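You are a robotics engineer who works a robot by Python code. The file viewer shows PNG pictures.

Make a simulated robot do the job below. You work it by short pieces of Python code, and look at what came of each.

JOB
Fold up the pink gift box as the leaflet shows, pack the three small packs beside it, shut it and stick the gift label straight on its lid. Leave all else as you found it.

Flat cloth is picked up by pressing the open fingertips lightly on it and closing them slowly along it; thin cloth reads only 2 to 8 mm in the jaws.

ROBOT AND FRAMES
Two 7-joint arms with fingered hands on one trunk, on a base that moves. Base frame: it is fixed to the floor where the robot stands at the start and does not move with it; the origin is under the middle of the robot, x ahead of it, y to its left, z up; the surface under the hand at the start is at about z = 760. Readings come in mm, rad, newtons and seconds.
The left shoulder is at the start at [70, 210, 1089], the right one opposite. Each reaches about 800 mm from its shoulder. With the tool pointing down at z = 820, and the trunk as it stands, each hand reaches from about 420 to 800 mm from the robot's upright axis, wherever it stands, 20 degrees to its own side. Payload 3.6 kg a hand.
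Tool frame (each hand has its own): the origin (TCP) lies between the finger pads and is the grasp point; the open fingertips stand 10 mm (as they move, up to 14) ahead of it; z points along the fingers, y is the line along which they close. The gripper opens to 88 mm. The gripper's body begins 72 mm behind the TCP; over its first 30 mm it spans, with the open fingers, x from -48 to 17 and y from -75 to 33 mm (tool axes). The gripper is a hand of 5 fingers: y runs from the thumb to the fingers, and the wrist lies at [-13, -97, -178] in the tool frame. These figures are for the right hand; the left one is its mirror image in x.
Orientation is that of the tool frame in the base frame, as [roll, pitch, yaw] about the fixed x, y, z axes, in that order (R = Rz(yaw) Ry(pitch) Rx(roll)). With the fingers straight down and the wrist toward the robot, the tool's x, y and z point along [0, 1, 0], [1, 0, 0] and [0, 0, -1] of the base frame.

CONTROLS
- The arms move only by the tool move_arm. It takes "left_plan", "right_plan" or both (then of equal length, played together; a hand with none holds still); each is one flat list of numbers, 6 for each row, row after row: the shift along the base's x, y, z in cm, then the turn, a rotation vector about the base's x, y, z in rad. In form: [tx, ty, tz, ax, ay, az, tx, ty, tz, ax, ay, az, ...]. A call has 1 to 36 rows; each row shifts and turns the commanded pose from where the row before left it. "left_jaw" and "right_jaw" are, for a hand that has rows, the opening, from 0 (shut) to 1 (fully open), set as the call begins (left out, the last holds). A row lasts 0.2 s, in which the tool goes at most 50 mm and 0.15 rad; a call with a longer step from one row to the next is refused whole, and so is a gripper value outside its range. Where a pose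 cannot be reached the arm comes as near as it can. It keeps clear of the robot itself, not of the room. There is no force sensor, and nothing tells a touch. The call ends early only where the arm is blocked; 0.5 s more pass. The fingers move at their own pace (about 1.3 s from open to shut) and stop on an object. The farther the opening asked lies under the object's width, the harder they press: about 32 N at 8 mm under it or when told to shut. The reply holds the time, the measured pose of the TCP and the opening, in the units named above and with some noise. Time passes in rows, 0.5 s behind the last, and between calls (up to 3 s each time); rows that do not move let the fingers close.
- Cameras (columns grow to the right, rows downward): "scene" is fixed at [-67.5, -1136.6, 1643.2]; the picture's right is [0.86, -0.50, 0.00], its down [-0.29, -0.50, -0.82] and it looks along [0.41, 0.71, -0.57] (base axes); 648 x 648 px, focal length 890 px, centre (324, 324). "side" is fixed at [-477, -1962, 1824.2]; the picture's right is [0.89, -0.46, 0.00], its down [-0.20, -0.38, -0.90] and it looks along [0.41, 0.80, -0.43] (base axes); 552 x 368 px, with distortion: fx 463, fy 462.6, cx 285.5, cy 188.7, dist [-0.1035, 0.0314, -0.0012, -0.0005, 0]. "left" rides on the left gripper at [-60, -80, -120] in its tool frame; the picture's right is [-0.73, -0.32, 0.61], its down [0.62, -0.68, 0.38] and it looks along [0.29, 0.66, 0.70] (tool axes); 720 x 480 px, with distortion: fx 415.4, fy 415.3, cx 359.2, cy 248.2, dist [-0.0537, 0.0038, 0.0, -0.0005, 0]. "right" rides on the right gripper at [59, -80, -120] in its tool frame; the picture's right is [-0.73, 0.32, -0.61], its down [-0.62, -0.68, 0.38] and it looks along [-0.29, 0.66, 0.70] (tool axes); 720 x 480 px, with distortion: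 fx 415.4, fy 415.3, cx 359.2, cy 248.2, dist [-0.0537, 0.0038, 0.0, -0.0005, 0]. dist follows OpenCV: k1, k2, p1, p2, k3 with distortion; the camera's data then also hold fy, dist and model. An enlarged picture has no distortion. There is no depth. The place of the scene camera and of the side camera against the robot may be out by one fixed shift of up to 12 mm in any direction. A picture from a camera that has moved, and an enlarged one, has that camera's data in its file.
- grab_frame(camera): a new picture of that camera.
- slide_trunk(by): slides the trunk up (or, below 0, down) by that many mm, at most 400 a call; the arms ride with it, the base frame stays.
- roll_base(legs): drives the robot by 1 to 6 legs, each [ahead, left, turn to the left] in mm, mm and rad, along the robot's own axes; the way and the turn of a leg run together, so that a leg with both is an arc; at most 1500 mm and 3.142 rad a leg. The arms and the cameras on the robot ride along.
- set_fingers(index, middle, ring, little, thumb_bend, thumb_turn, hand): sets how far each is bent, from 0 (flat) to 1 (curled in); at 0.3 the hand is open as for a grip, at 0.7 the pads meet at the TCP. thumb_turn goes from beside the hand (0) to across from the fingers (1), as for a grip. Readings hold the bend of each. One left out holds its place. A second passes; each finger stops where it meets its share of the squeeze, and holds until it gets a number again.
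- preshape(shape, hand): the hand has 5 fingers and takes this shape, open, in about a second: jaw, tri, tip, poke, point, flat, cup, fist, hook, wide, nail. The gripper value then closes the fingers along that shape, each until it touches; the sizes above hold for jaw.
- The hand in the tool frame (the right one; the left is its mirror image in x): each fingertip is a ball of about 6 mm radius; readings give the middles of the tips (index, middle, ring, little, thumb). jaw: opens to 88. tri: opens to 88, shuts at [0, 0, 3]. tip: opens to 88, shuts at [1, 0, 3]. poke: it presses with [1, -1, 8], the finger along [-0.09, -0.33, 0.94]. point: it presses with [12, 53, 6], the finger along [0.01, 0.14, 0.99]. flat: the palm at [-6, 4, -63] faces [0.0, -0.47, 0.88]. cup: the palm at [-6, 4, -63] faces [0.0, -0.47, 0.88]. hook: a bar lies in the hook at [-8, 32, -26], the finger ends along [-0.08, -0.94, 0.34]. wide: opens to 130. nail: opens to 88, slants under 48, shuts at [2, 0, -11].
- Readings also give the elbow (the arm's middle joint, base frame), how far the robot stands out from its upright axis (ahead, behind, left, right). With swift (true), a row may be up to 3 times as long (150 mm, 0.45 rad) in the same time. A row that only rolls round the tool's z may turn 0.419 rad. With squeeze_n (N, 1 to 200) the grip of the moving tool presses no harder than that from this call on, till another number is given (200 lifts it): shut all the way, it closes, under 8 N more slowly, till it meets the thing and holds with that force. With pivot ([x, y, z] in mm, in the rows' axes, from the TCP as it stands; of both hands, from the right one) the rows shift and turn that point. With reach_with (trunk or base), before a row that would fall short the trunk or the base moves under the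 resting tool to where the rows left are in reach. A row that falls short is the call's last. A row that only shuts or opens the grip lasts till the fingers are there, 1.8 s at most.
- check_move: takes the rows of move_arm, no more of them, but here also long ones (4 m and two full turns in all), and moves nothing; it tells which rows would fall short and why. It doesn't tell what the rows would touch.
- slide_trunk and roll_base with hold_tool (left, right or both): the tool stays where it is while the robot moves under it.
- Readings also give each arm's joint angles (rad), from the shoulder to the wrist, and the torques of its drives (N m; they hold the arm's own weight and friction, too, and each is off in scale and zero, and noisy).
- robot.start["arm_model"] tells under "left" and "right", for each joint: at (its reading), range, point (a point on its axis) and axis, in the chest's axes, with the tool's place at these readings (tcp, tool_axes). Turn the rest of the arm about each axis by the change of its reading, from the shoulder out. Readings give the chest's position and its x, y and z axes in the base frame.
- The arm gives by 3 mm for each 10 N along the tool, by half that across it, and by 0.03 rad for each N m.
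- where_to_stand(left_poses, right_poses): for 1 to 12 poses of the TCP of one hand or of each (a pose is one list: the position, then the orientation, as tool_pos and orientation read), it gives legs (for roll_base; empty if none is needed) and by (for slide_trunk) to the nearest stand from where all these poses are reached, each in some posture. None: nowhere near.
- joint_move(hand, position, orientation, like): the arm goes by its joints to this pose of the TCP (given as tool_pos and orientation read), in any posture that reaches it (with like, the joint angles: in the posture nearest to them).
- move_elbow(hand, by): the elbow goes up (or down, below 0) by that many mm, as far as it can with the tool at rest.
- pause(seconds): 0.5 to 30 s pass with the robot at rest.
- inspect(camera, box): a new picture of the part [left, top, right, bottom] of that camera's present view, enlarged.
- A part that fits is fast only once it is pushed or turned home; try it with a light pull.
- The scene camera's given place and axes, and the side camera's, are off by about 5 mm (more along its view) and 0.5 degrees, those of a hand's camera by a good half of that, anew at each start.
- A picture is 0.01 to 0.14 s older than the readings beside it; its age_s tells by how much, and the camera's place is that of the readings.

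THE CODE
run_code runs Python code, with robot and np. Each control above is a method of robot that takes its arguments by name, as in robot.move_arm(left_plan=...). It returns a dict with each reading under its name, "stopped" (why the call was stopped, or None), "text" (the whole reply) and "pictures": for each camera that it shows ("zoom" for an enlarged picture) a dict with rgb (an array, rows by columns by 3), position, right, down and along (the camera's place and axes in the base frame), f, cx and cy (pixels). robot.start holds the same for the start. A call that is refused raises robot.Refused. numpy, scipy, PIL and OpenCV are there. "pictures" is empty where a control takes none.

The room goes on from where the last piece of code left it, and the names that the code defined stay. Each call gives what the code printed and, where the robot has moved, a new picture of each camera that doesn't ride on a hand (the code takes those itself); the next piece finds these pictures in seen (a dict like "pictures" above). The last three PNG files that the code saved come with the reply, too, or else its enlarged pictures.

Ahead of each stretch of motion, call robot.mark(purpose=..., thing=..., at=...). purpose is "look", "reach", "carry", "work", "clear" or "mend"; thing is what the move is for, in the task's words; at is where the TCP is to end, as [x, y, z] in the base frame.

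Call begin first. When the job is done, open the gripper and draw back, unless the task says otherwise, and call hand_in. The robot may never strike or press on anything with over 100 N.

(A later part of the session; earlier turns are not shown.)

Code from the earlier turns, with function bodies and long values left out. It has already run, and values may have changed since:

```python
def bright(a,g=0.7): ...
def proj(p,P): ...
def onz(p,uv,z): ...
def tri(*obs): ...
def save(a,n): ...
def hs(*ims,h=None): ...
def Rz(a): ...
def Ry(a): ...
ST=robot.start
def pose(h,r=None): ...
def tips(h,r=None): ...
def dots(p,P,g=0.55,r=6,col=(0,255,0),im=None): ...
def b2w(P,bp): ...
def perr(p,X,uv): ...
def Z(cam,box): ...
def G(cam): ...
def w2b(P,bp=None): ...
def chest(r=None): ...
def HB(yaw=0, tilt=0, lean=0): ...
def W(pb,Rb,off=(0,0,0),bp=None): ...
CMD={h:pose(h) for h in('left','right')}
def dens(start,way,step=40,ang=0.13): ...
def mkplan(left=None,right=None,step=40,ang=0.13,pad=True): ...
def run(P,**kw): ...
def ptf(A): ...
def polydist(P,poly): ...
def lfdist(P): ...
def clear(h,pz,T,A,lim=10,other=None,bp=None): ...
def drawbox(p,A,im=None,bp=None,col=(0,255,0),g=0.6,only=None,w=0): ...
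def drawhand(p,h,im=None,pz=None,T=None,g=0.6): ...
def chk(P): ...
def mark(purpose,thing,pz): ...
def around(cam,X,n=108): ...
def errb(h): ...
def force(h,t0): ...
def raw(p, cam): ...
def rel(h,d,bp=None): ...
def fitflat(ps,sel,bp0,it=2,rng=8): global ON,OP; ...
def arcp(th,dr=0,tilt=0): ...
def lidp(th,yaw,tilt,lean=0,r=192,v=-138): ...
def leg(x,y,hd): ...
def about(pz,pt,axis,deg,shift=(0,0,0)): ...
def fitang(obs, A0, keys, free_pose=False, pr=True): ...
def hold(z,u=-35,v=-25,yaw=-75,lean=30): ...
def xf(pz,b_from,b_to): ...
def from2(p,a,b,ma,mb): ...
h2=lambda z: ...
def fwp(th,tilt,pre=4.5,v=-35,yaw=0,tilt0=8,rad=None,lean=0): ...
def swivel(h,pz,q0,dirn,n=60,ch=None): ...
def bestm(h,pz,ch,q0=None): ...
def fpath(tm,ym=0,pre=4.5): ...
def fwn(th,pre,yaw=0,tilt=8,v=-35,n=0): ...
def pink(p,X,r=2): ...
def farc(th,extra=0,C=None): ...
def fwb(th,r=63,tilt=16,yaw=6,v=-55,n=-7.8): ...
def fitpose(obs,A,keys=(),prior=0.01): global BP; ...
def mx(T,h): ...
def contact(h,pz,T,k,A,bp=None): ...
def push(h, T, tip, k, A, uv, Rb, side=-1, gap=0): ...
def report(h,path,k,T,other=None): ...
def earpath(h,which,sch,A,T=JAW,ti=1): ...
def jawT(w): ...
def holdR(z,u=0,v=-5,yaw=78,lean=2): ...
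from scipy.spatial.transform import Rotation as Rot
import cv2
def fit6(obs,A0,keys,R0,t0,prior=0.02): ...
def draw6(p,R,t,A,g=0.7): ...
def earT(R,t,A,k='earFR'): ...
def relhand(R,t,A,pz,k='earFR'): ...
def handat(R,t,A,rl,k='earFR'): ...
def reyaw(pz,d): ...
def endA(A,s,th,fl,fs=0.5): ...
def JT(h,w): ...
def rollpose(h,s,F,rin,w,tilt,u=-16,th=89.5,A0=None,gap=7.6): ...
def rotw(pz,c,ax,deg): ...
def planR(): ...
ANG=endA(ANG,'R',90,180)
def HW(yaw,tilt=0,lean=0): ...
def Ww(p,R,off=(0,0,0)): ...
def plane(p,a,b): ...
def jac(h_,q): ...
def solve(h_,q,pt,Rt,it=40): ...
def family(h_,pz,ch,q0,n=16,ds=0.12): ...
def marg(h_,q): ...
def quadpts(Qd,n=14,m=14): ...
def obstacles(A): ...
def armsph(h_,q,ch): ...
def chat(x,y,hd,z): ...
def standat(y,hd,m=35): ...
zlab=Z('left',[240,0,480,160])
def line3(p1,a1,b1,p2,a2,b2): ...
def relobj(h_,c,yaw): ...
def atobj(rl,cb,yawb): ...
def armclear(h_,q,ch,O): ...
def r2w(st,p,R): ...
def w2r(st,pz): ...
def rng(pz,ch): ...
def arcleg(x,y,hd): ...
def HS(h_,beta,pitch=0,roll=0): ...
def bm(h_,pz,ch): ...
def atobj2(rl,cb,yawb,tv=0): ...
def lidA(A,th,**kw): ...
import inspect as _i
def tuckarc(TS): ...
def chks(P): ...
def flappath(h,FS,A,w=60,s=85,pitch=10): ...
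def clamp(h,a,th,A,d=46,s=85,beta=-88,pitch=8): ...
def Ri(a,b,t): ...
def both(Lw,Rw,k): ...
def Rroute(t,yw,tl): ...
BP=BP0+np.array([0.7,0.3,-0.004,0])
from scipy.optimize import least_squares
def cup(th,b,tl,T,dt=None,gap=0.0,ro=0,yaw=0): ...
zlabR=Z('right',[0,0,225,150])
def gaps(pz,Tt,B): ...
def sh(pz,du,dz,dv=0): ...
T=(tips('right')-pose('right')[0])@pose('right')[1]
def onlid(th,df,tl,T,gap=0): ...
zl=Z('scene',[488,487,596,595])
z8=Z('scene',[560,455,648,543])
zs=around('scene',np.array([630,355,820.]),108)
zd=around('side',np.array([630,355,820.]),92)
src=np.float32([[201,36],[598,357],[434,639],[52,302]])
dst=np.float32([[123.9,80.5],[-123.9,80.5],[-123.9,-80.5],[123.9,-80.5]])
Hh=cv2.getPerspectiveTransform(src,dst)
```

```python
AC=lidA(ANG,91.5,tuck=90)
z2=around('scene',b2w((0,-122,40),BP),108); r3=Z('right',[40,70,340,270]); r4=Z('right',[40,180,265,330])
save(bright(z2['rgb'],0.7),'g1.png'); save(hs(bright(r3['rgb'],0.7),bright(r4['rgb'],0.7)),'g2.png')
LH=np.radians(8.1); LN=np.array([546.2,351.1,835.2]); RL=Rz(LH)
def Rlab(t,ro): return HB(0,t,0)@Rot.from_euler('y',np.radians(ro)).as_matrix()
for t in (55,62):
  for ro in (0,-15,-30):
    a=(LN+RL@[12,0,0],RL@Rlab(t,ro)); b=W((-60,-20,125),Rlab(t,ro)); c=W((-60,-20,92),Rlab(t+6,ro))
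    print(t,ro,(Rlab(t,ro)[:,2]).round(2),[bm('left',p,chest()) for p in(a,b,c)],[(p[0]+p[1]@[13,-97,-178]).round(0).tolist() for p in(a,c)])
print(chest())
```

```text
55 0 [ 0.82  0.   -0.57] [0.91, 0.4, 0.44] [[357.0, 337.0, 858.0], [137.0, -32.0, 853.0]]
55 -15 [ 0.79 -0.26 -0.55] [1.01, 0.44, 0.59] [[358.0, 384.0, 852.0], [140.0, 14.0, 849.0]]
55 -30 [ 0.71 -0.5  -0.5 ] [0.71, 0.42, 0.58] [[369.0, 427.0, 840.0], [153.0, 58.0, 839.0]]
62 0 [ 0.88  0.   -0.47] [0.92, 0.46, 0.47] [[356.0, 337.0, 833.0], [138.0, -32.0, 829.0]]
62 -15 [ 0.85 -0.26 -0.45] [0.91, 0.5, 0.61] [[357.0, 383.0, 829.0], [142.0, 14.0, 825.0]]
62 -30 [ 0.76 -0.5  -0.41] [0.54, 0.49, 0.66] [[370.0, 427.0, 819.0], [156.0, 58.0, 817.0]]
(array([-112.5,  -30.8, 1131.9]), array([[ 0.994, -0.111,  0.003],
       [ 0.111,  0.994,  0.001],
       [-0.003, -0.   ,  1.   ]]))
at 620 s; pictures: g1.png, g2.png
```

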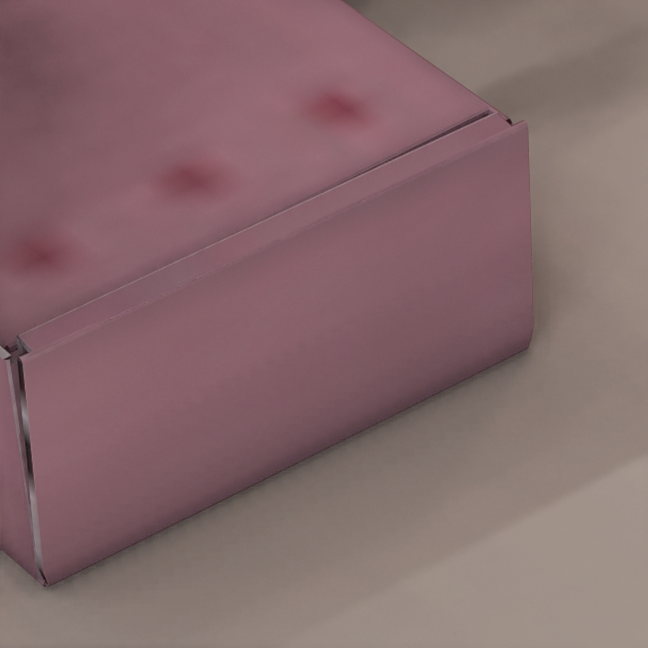

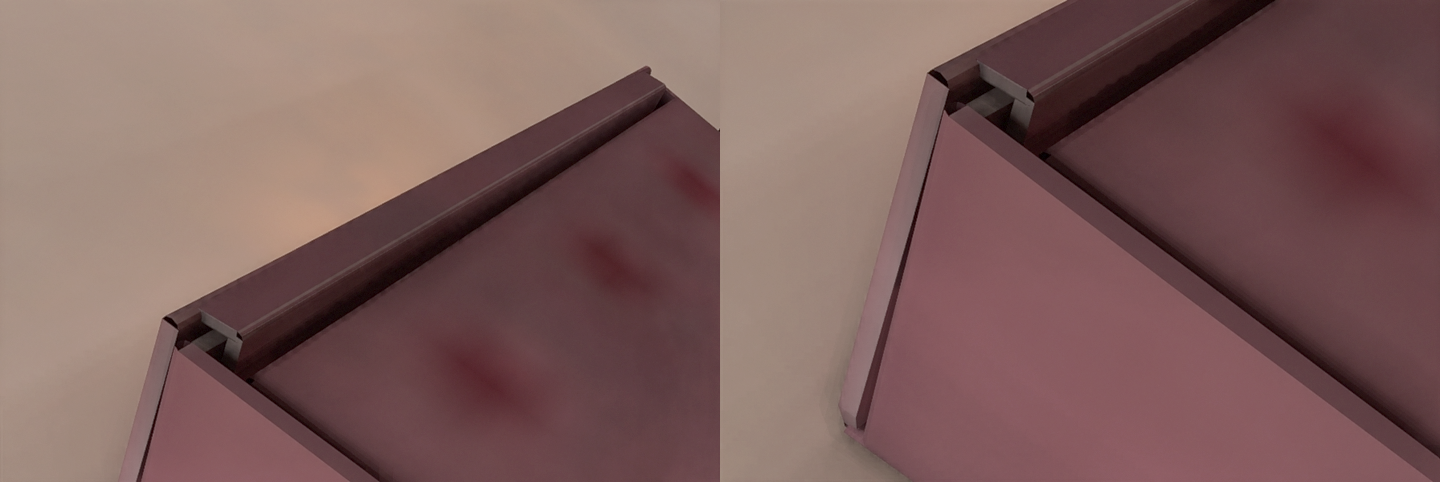

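```python
obs=[(z2,'outR',(-80.5,-122.5,0),(47,581)),(z2,'outR',(80.5,-122.5,0),(527,347)),(z2,'outR',(-80.5,-196,0),(22,356)),(z2,'outR',(80.5,-196,0),(522,124)),(r3,'outL',(-80.5,196,0),(170,321)),(r3,'outL',(80.5,196,0),(646,70)),(r4,'outL',(-80.5,196,0),(219,79)),(r4,'outL',(-80.5,122.5,0),(133,420))]
fitpose(obs,AC); print(BP)
TT=60; RO_L=-8
Rg=RL@Rlab(TT,RO_L); Tc=JT('left',0)
def labp(s,dz=0,R=Rg): return (LN+RL@np.array([s,0,dz])-R@np.array([0,0,3.]),R)
preG=labp(-30,0)
Rl0=CMD['left'][1]
def Wb(p,R): return (b2w(p,BP),R)
Lw=[Wb((112,62,75),Rl0),Wb((118,100,120),Ri(Rl0,Rg,0.12)),Wb((122,170,135),Ri(Rl0,Rg,0.42)),Wb((132,250,122),Ri(Rl0,Rg,0.75)),Wb((155,308,92),Ri(Rl0,Rg,0.96)),preG]
print(w2b(preG[0]).round(0),w2b(CMD['left'][0]).round(0))
P=mkplan(left=Lw,step=35,ang=0.13); print(len(P['left']),chks(P))
othR=('right',pose('right'),T)
for pz in P['left']: print(w2b(pz[0]).round(0),clear('left',pz,JT('left',60),AC,15,othR),(pz[0]+pz[1]@[13,-97,-178]).round(0))
Rc=Rz(BP[2])@Rlab(TT,RO_L)
P2={'left':dens(CMD['left'],Lw,140,0.4)+dens(preG,[labp(10),labp(10,70),Wb((60,200,165),Rc),Wb((-30,40,160),Rc),Wb((-40,-20,130),Rc),Wb((-48,-20,92),Rz(BP[2])@Rlab(TT+6,RO_L))],60,0.2)}; print(len(P2['left']),chks(P2))
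```

```text
dpose [-17.5   0.6] 1.7 {} [-1.5  1.   1.1 -1.2 -0.8  0.5  0.6 -0.5  1.  -0.  -0.7 -0.2  0.8 -0.3 -0.7  0.4]
[379.554   5.201   0.152 759.945]
[185. 317.  77.] [104.  52.  38.]
17 every row is in reach
[108.  57.  56.] {'back': ('idx1', 13.7), 'lid': ('idx1', 13.8)} [495. 209. 971.]
[112.  62.  75.] {} [498. 214. 989.]
[115.  81.  98.] {} [ 479.  239. 1008.]
[118. 100. 120.] {} [ 460.  262. 1025.]
[119. 118. 124.] {} [ 435.  282. 1021.]
[120. 135. 128.] {} [ 410.  299. 1016.]
[121. 152. 131.] {} [ 386.  313. 1009.]
[122. 170. 135.] {} [ 363.  324. 1002.]
[124. 186. 132.] {} [345. 333. 988.]
[126. 202. 130.] {} [329. 339. 974.]
[128. 218. 127.] {} [314. 344. 959.]
[130. 234. 125.] {} [301. 347. 945.]
[132. 250. 122.] {} [290. 348. 930.]
[140. 269. 112.] {} [285. 351. 907.]
[147. 289. 102.] {} [283. 353. 884.]
[155. 308.  92.] {} [284. 354. 862.]
[185. 317.  77.] {} [311. 356. 840.]
22 left hand would fall short: row 19, 20, 21, 22 (row 19: the arm would meet the other arm; short by 40.0 mm and 0.0 rad; another posture of the arm reaches the last pose; with reach_with the robot looks for a place from which the rows are in reach)
at 620 s; pictures: scene, side
```

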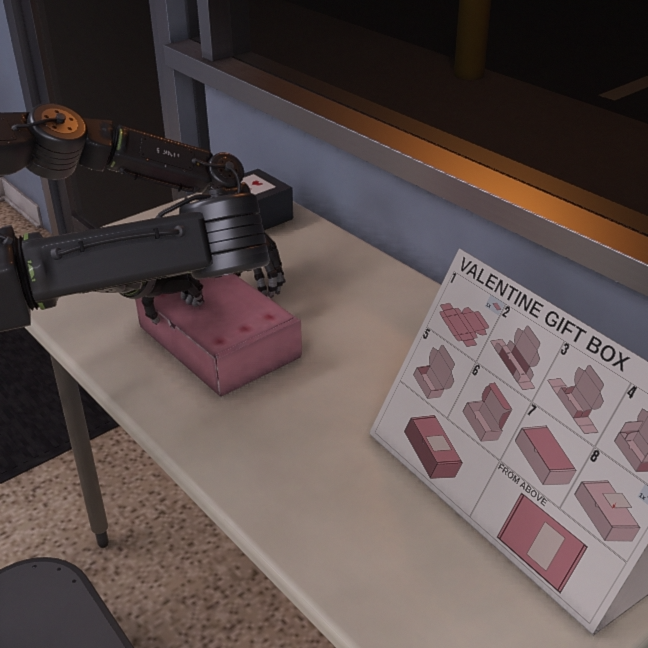

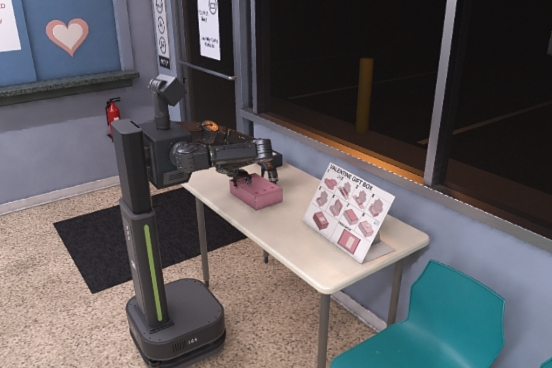

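```python
P=mkplan(left=Lw[:-1]+[preG+(18,)],step=35,ang=0.13)
mark('reach','gift label',preG); run(P,left_jaw=0.38)
pl=G('left'); zs=around('scene',np.array([590,355,820.]),130)
LC=np.array([[541,388.9,834.8],[653.5,405.1,837.2],[664,329.5,837.7],[551.5,313.3,835.3]])
def poly(p,C,g=0.7):
    im=np.ascontiguousarray(bright(p['rgb'],g)); uv=proj(p,C)-.5; cv2.polylines(im,[np.round(uv*8).astype(np.int32)],True,(0,255,0),1,cv2.LINE_AA,3); return im
save(poly(pl,LC),'g1.png'); save(poly(zs,LC),'g2.png'); print(((tips('left')-LN)@RL).round(1)); print(ST['left_elbow'])
```

```text
left t 625.4 box [187.6 316.8  77.2] err [ 3.  -0.6  0.4] rot 0.005 w 33.8 bend [0.55, 0.55, 0.54, 0.55, 0.55, 1.0] q [0.281, 0.344, -0.038, 1.314, -0.571, 0.168, 0.986]
[[-15.8  -5.2  20.7]
 [-14.4   8.1  19.1]
 [-15.2  22.8  20.3]
 [-21.5  36.5  26.1]
 [-39.2  -0.2 -18.4]]
[24.7, 300.7, 859.5]
at 625 s; pictures: scene, side, g1.png, g2.png
```

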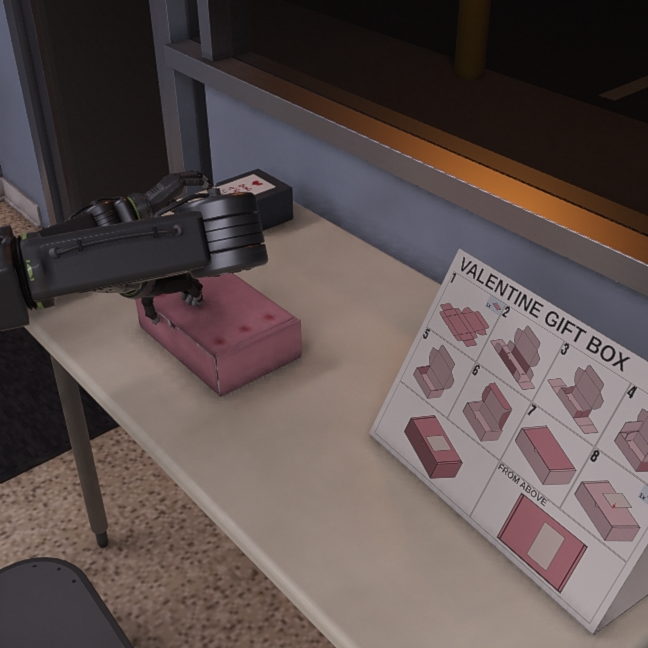

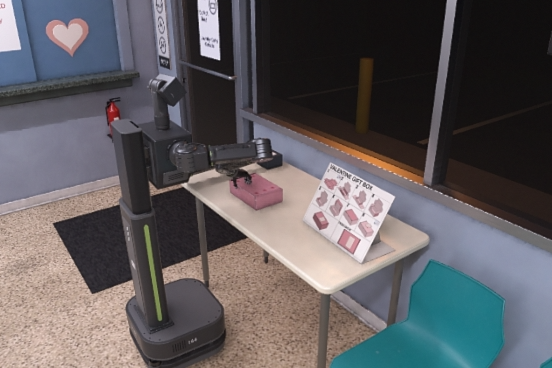

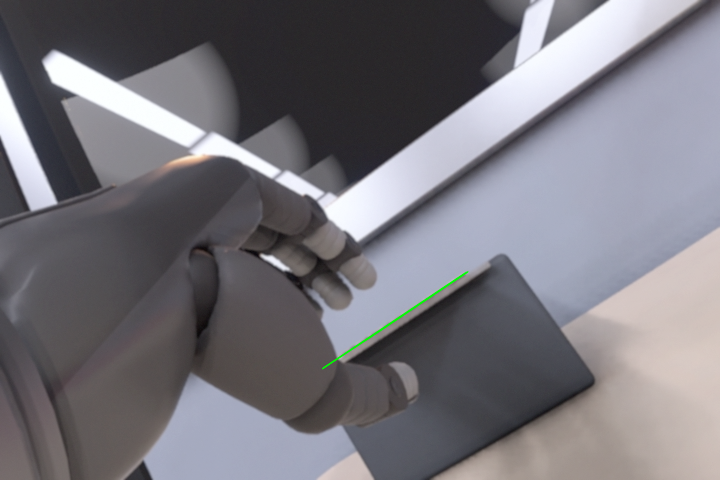

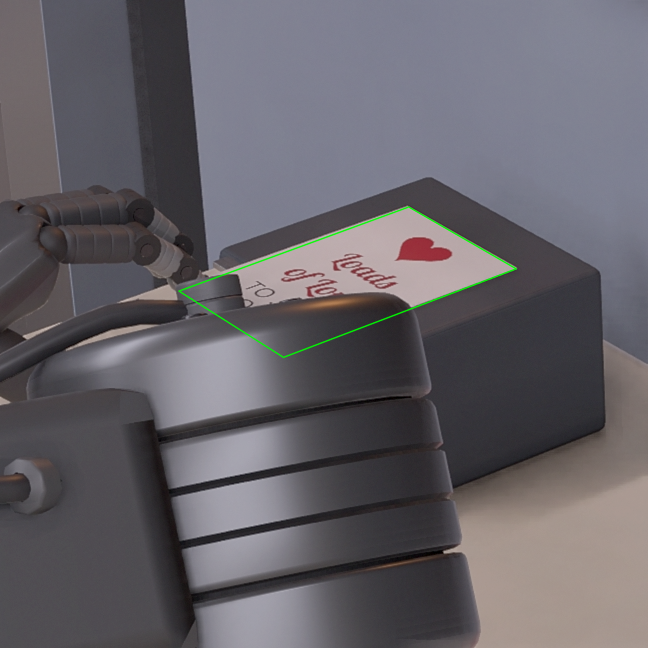

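```python
zl=Z('left',[320,245,515,375]); im=np.ascontiguousarray(bright(zl['rgb'],0.7)); im=dots(zl,LC,im) if False else im
for X in list(LC)+list(tips('left')):
    u=proj(zl,X); cv2.circle(im,(int(u[0]),int(u[1])),3,(0,255,0),1)
save(im,'g1.png'); print(zl['position'])
```

```text
[376.055 285.469 831.019]
at 625 s; pictures: g1.png
```

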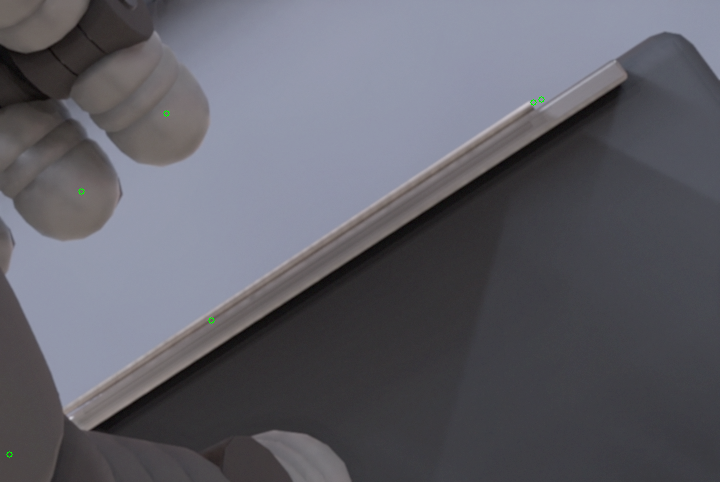

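```python
gp=labp(11,-0.3)
P=mkplan(left=[gp],step=14); t=chks(P); print(t)
mark('reach','gift label',gp); run(P)
print(((tips('left')-LN)@RL).round(1)); pl0=G('left')
run({'left':[gp]},left_jaw=0.0,squeeze_n=15)
print(((tips('left')-LN)@RL).round(1))
zl=Z('left',[260,170,560,370]); zs=around('scene',np.array([590,355,820.]),130)
save(hs(bright(pl0['rgb'],0.7),bright(zl['rgb'],0.7)),'g1.png'); save(poly(zs,LC),'g2.png')
```

```text
every row is in reach
left t 626.6 box [227.1 315.8  78.3] err [ 1.5 -1.1  1.8] rot 0.005 w 33.8 bend [0.55, 0.55, 0.54, 0.55, 0.55, 1.0] q [0.436, 0.302, -0.04, 1.1, -0.576, 0.243, 0.941]
[[ 23.7  -5.8  21.8]
 [ 25.1   7.5  20.2]
 [ 24.3  22.3  21.4]
 [ 18.1  35.9  27.2]
 [  0.3  -0.8 -17.3]]
left t 628.8 box [224.8 315.9  80.8] err [-0.8 -1.   4.3] rot 0.008 w 1.7 bend [0.71, 0.7, 0.71, 0.72, 0.68, 1.0] q [0.436, 0.298, -0.035, 1.1, -0.578, 0.246, 0.935]
[[10.1 -6.   7.3]
 [13.8  8.1  8.1]
 [12.8 23.8  6.2]
 [ 4.3 36.4 10.3]
 [ 7.2 -0.8 -1.4]]
at 629 s; pictures: scene, side, g1.png, g2.png
```

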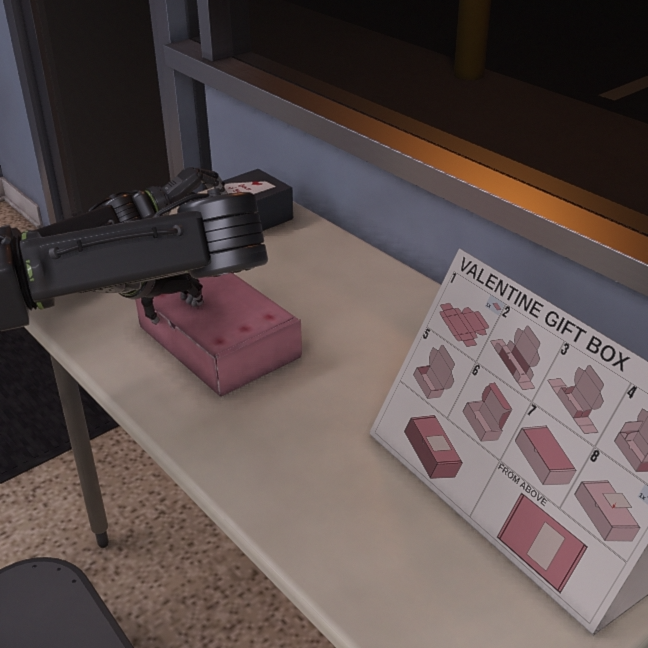

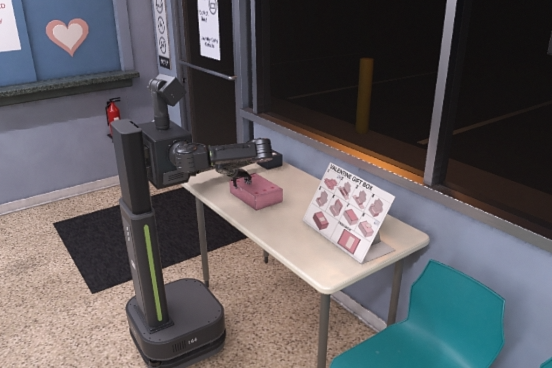

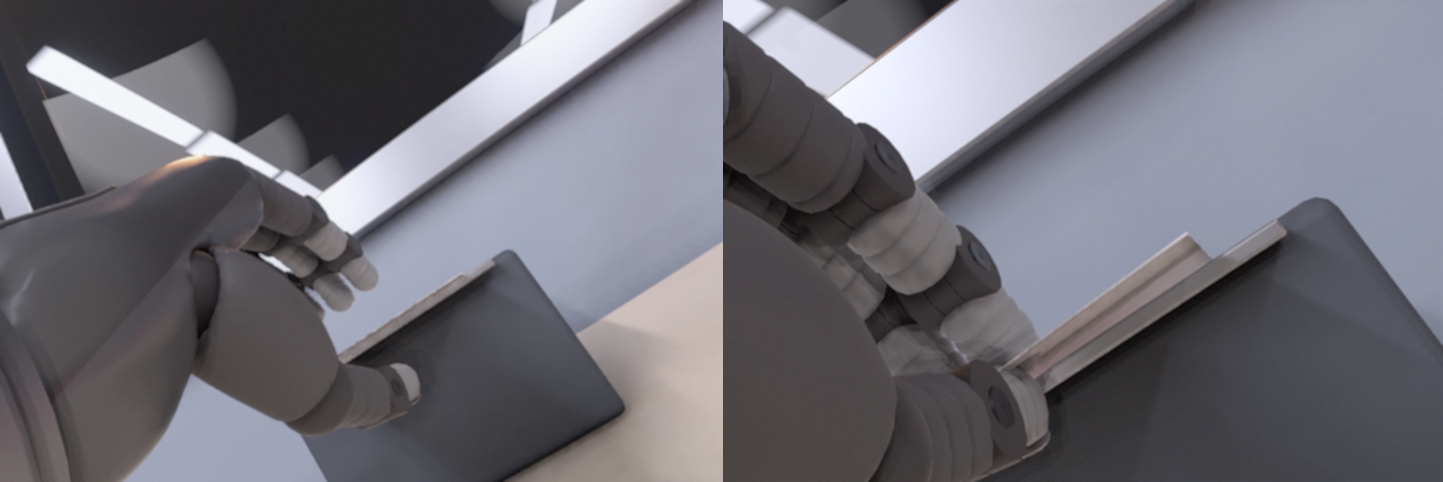

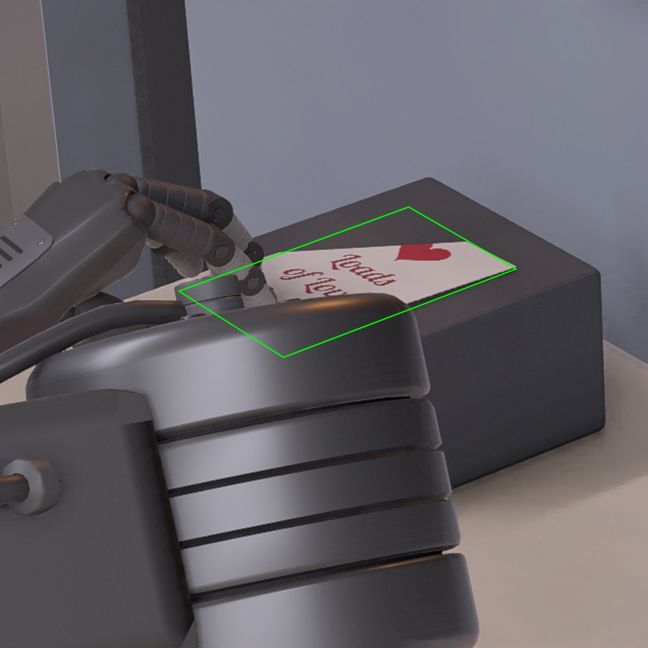

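```python
way=[labp(12,14)+(7,),labp(15.5,30)+(8,),labp(21,46)+(9,),labp(23,62)+(10,),labp(18,90)+(14,)]
P=mkplan(left=way); t=chks(P); print(len(P['left']),t)
mark('carry','gift label',way[-1]); run(P)
print(((tips('left')-LN)@RL).round(1))
pl=G('left'); zs=around('scene',np.array([600,355,860.]),130); zd=around('side',np.array([600,355,860.]),92)
save(bright(pl['rgb'],0.7),'g1.png'); save(poly(zs,LC),'g2.png'); save(bright(zd['rgb'],0.7),'g3.png')
```

```text
13 every row is in reach
left t 631.9 box [233.3 316.4 168.4] err [ 0.6 -0.4  1.6] rot 0.004 w 0.6 bend [0.71, 0.71, 0.72, 0.72, 0.69, 1.0] q [0.506, 0.543, -0.302, 1.349, -0.449, -0.061, 1.133]
[[20.2 -5.6 95.9]
 [19.8  8.5 93.5]
 [19.3 22.6 92.2]
 [12.8 37.  97.8]
 [14.5 -0.7 88.9]]
at 632 s; pictures: scene, side, g1.png, g2.png, g3.png
```

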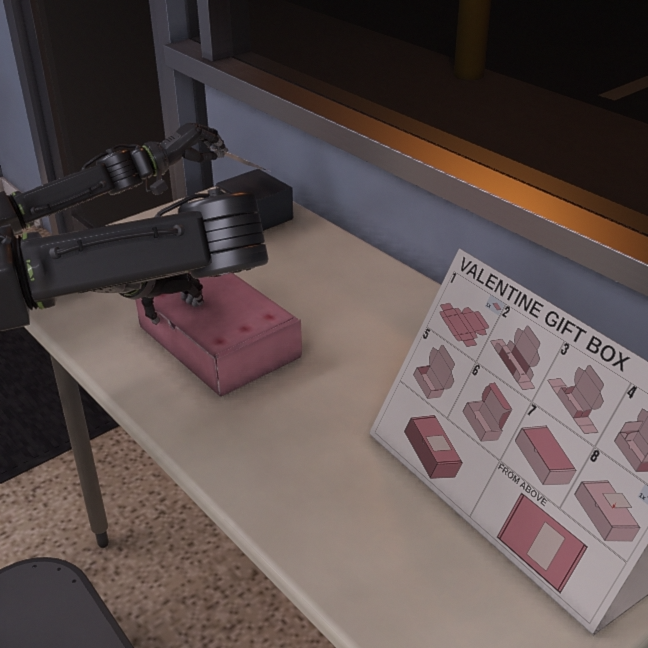

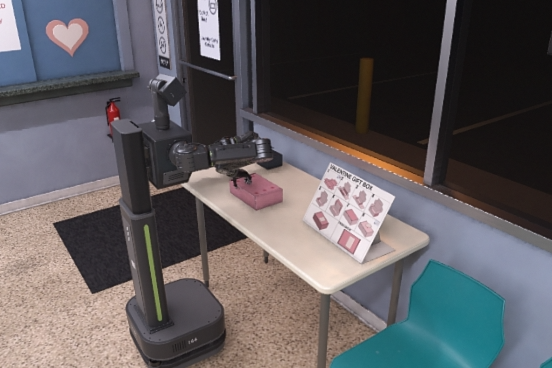

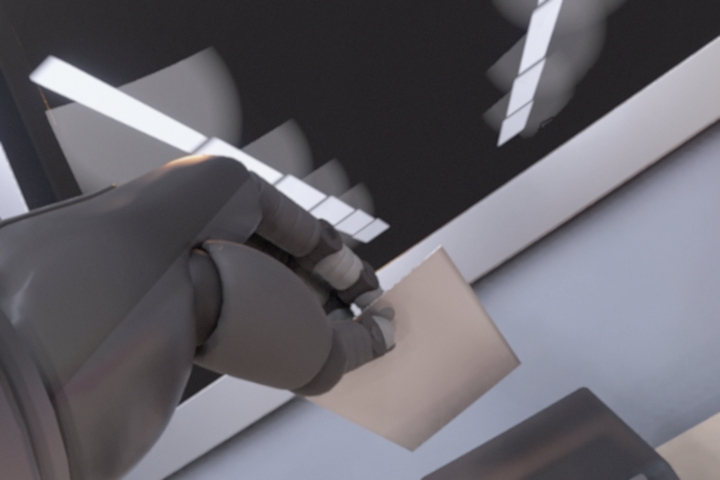

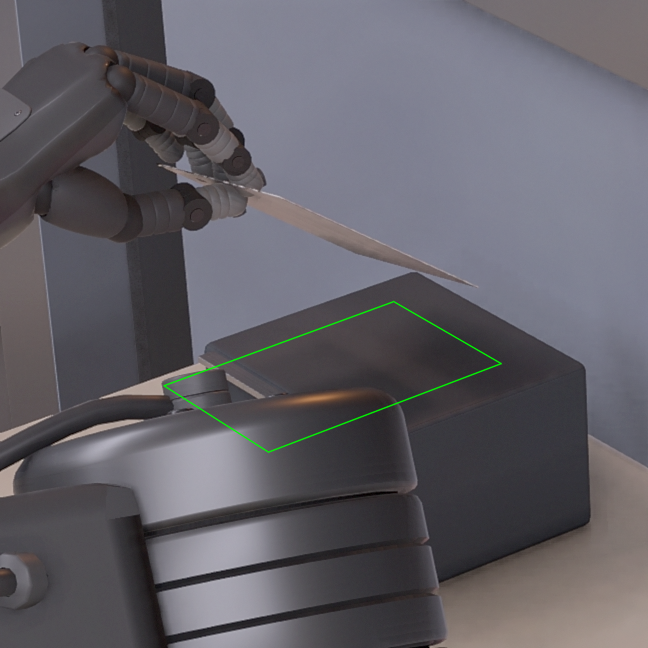

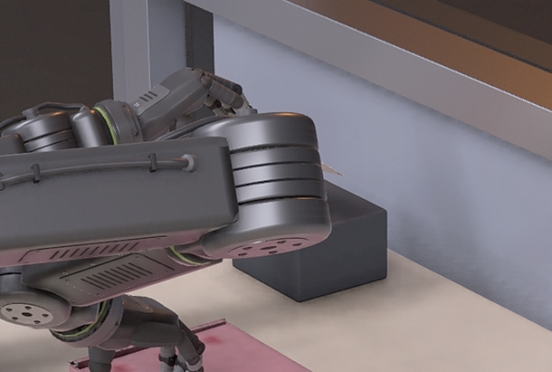

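```python
zl=Z('left',[240,230,600,470]); zs2=around('scene',np.array([605,355,900.]),90)
save(bright(zl['rgb'],0.8),'g1.png'); save(bright(zs2['rgb'],0.7),'g2.png'); print(zl['rgb'].shape)
```

```text
(482, 720, 3)
at 632 s; pictures: g1.png, g2.png
```

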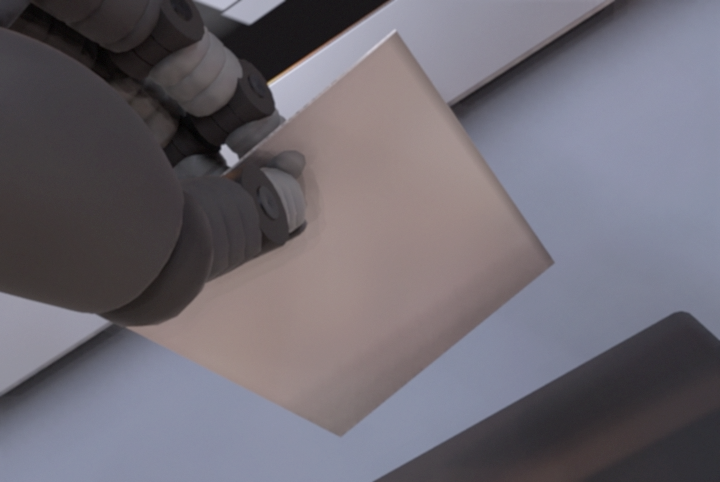

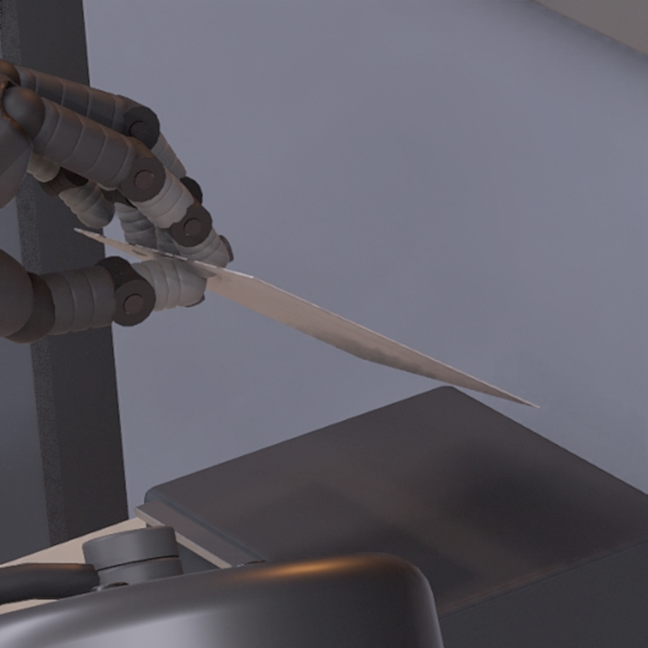

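```python
LL,LW=114.0,76.2
LK={'nl':(-LL/2,LW/2,0),'fl':(LL/2,LW/2,0),'fr':(LL/2,-LW/2,0),'nr':(-LL/2,-LW/2,0)}
def fitlab(obs,R0,t0):
    def f(x):
        R=Rot.from_rotvec(x[:3]).as_matrix()@R0
        return np.concatenate([perr(p,R@np.array(LK[k],float)+t0+x[3:],px) for p,k,px in obs])
    s=least_squares(f,np.zeros(6),loss='soft_l1'); R=Rot.from_rotvec(s.x[:3]).as_matrix()@R0; t=t0+s.x[3:]
    print('res',s.fun.round(1),'t',t.round(1),'rpy',Rot.from_matrix(R).as_euler('xyz',degrees=True).round(1)); return R,t
obs=[(zl,'nr',(396,31)),(zl,'fr',(554,263)),(zl,'fl',(340,436)),(zs2,'nl',(74,230)),(zs2,'nr',(254,277)),(zs2,'fr',(541,407)),(zs2,'fl',(362,358))]
Rlb,tlb=fitlab(obs,RL@Ry(np.radians(30)),np.array([600,355,900.]))
ph,Rh_=pose('left'); REL=(Rh_.T@(tlb-ph),Rh_.T@Rlb); print(REL[0].round(1),REL[1].round(3))
print('tips in label frame',((tips('left')-tlb)@Rlb).round(1))
def handfor(slope,h=0,u=0,v=-20,rel=None,zl_=None):
    rel=rel or REL; zl_=75.0 if zl_ is None else zl_
    Rb=Ry(np.radians(slope)); far=np.array([u+LL/2,v,zl_+h]); c=far-Rb@[LL/2,0,0]
    Rw=Rz(BP[2])@Rb; R=Rw@rel[1].T; return (b2w(c,BP)-R@rel[0],R)
for sl in(40,35,30,25,20,15):
    pz=handfor(sl); print(sl,w2b(pz[0]).round(0),(pz[0]+pz[1]@[13,-97,-178]).round(0),(pz[0]+pz[1]@[-60,-86,-127]).round(0),bm('left',pz,chest()),clear('left',pz,JT('left',0),AC,15))
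```

```text
res [-1.1 -0.5 -0.8 -0.5 -1.  -0.3  0.4  0.2  0.1  1.  -0.   1.4  0.2  0.8] t [602.4 361.8 899.5] rpy [-8.1 36.  10. ]
[ 9.6 -4.2 49.1] [[ 0.164  0.971  0.172]
 [-0.101 -0.157  0.982]
 [ 0.981 -0.179  0.072]]
tips in label frame [[-48.7  -7.5   2.7]
 [-47.2   6.7   2.8]
 [-46.4  20.8   3.8]
 [-54.6  35.2   6.7]
 [-49.1  -1.2  -5.4]]
40 [-26. -21. 143.] [158.  10. 926.] [199. -66. 904.] 0.43 {}
35 [-31. -21. 136.] [151.   9. 902.] [194. -67. 883.] 0.47 {}
30 [-36. -21. 128.] [146.   8. 877.] [191. -68. 860.] 0.53 {}
25 [-41. -21. 119.] [144.   8. 852.] [190. -68. 838.] 0.59 {}
20 [-44. -21. 111.] [143.   8. 827.] [191. -68. 816.] 0.59 {'table': ('wrist', 14.8)}
15 [-47. -21. 102.] [145.   8. 801.] [193. -67. 794.] 0.56 {'front': ('th1', 6.9), 'lid': ('th1', 11.9), 'tuck': ('th1', 11.9), 'table': ('wrist', -10.5)}
at 632 s; pictures: none, as the robot has not moved
```

```python
Rr0=Rz(-BP[2])@CMD['right'][1]; p0=w2b(CMD['right'][0]); Rp=HB(85,4,0); print(p0.round(0))
Rw=[W(p0+[0,0,14],Rr0),W(p0+[4,-6,42],Ri(Rr0,Rp,0.08)),W((-35,-15,142),Ri(Rr0,Rp,0.35)),W((10,-62,146),Ri(Rr0,Rp,0.7)),W((48,-95,140),Rp)]
Le=handfor(26,42,u=15,v=170); l0=CMD['left']
Lw=[(l0[0]+RL@[-14,-2,5],l0[1]),(l0[0]+RL@[-50,-12,10],Ri(l0[1],Le[1],0.15)),(l0[0]+RL@[-130,-50,10],Ri(l0[1],Le[1],0.5)),(l0[0]+RL@[-210,-105,2],Ri(l0[1],Le[1],0.85)),Le]
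P=both(Lw,Rw,[2,2,4,4,3]); t=chks(P); print(t)
for a,b in zip(P['left'],P['right']): print(w2b(a[0]).round(0),'far edge',w2b(a[0]+a[1]@(REL[0]+REL[1]@[57,0,0])).round(0),w2b(b[0]).round(0),clear('right',b,T,AC,10,('left',a,JT('left',0))))
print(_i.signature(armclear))
```

```text
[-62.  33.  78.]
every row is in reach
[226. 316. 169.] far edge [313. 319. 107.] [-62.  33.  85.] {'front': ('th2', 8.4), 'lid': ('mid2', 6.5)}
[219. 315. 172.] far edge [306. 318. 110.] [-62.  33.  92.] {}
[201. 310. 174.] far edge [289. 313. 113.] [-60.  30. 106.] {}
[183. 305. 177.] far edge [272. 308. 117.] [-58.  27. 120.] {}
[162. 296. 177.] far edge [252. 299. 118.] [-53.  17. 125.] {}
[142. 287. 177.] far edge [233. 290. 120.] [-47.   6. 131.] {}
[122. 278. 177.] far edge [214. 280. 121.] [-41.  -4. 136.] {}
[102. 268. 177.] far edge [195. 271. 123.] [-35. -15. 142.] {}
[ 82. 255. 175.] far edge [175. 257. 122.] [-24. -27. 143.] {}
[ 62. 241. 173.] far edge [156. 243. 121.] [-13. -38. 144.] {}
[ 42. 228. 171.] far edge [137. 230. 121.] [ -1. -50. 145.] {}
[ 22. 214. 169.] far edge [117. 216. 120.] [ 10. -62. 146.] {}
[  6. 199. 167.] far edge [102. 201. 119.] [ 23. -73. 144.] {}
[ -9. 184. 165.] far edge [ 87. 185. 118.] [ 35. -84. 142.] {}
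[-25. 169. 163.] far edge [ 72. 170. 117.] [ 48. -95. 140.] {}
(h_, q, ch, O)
at 632 s; pictures: scene, side
```

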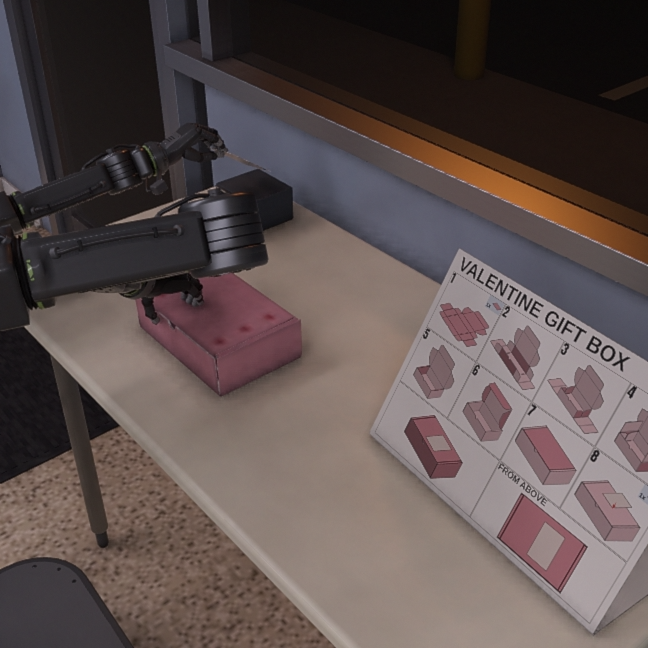

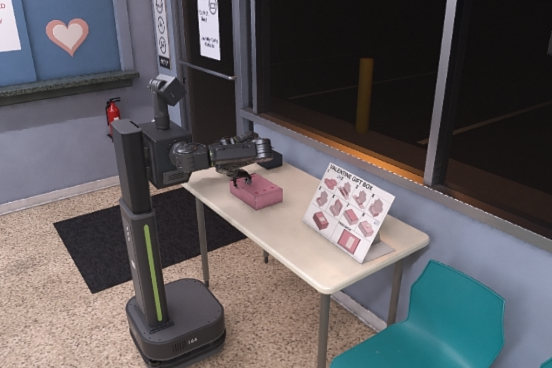

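```python
mark('carry','gift label',Le); run(P)
z=around('scene',b2w((0,10,70),BP),220); pr=G('right'); pl=G('left')
save(hs(bright(z['rgb'],0.7),drawbox(z,lidA(ANG,90,tuck=90),only=['lid','outR','outL','front'])),'g1.png'); save(hs(bright(pr['rgb'],0.7),bright(pl['rgb'],0.7)),'g2.png')
```

```text
left t 636.9 box [-25.5 167.9 162.9] err [-0.6 -0.9 -0.2] rot 0.004 w 0.1 bend [0.71, 0.71, 0.72, 0.72, 0.7, 1.0] q [-0.358, 0.22, -0.155, 2.271, -0.906, -0.073, 0.956]
right t 636.9 box [ 47.7 -94.2 139.6] err [-0.3  0.8 -0.4] rot 0.004 w 51.0 bend [0.46, 0.46, 0.46, 0.46, 0.48, 1.0] q [1.623, 0.7, -1.848, 1.44, 2.292, -0.897, -1.1]
at 637 s; pictures: scene, side, g1.png, g2.png
```

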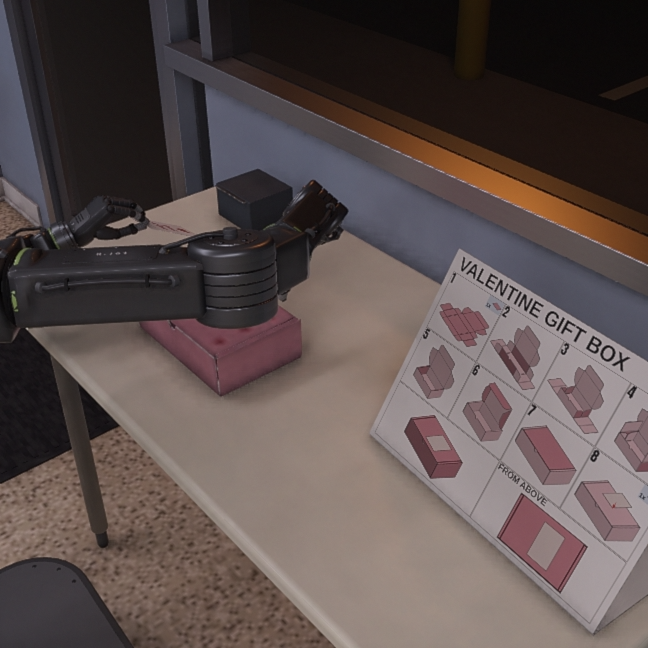

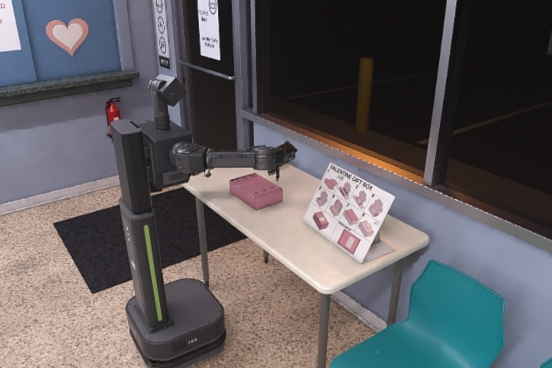

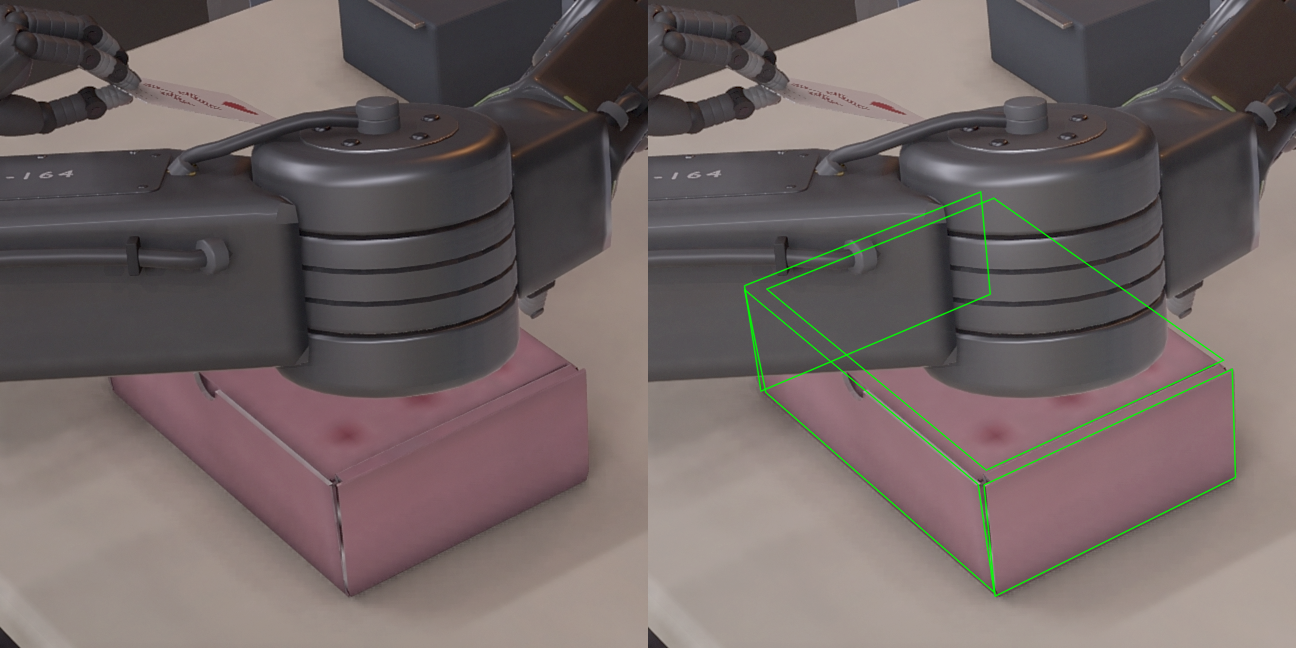

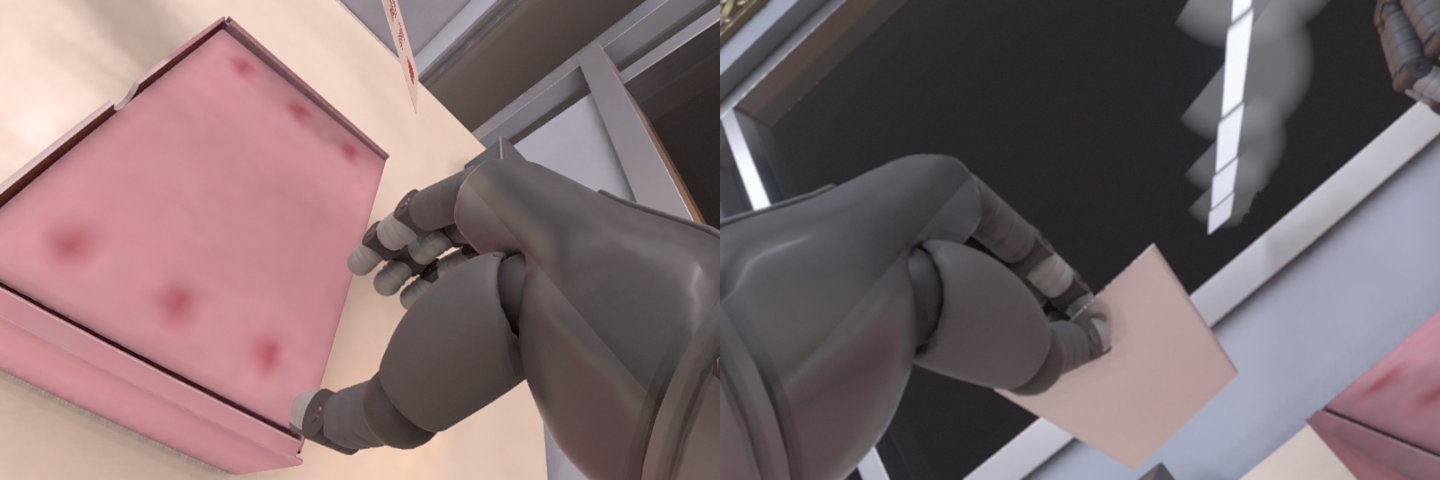

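```python
ra=Z('right',[190,0,430,160+0]); ra=Z('right',[195,5,435,165]); rb=Z('right',[200,380,350,480]); zl=Z('left',[240,235,600,475]); zs2=around('scene',b2w((20,170,140),BP),80)
save(hs(bright(ra['rgb'],0.8),bright(rb['rgb'],0.8)),'g1.png'); save(bright(zl['rgb'],0.8),'g2.png'); save(bright(zs2['rgb'],0.7),'g3.png'); print(((tips('left')-pose('left')[0])@pose('left')[1]).round(1))
```

```text
[[ -0.8   4.    3.1]
 [  9.1   2.4   2.1]
 [ 23.   -0.2  -0.5]
 [ 35.9   2.4 -10.3]
 [  0.5  -3.9   0.8]]
at 637 s; pictures: g1.png, g2.png, g3.png
```

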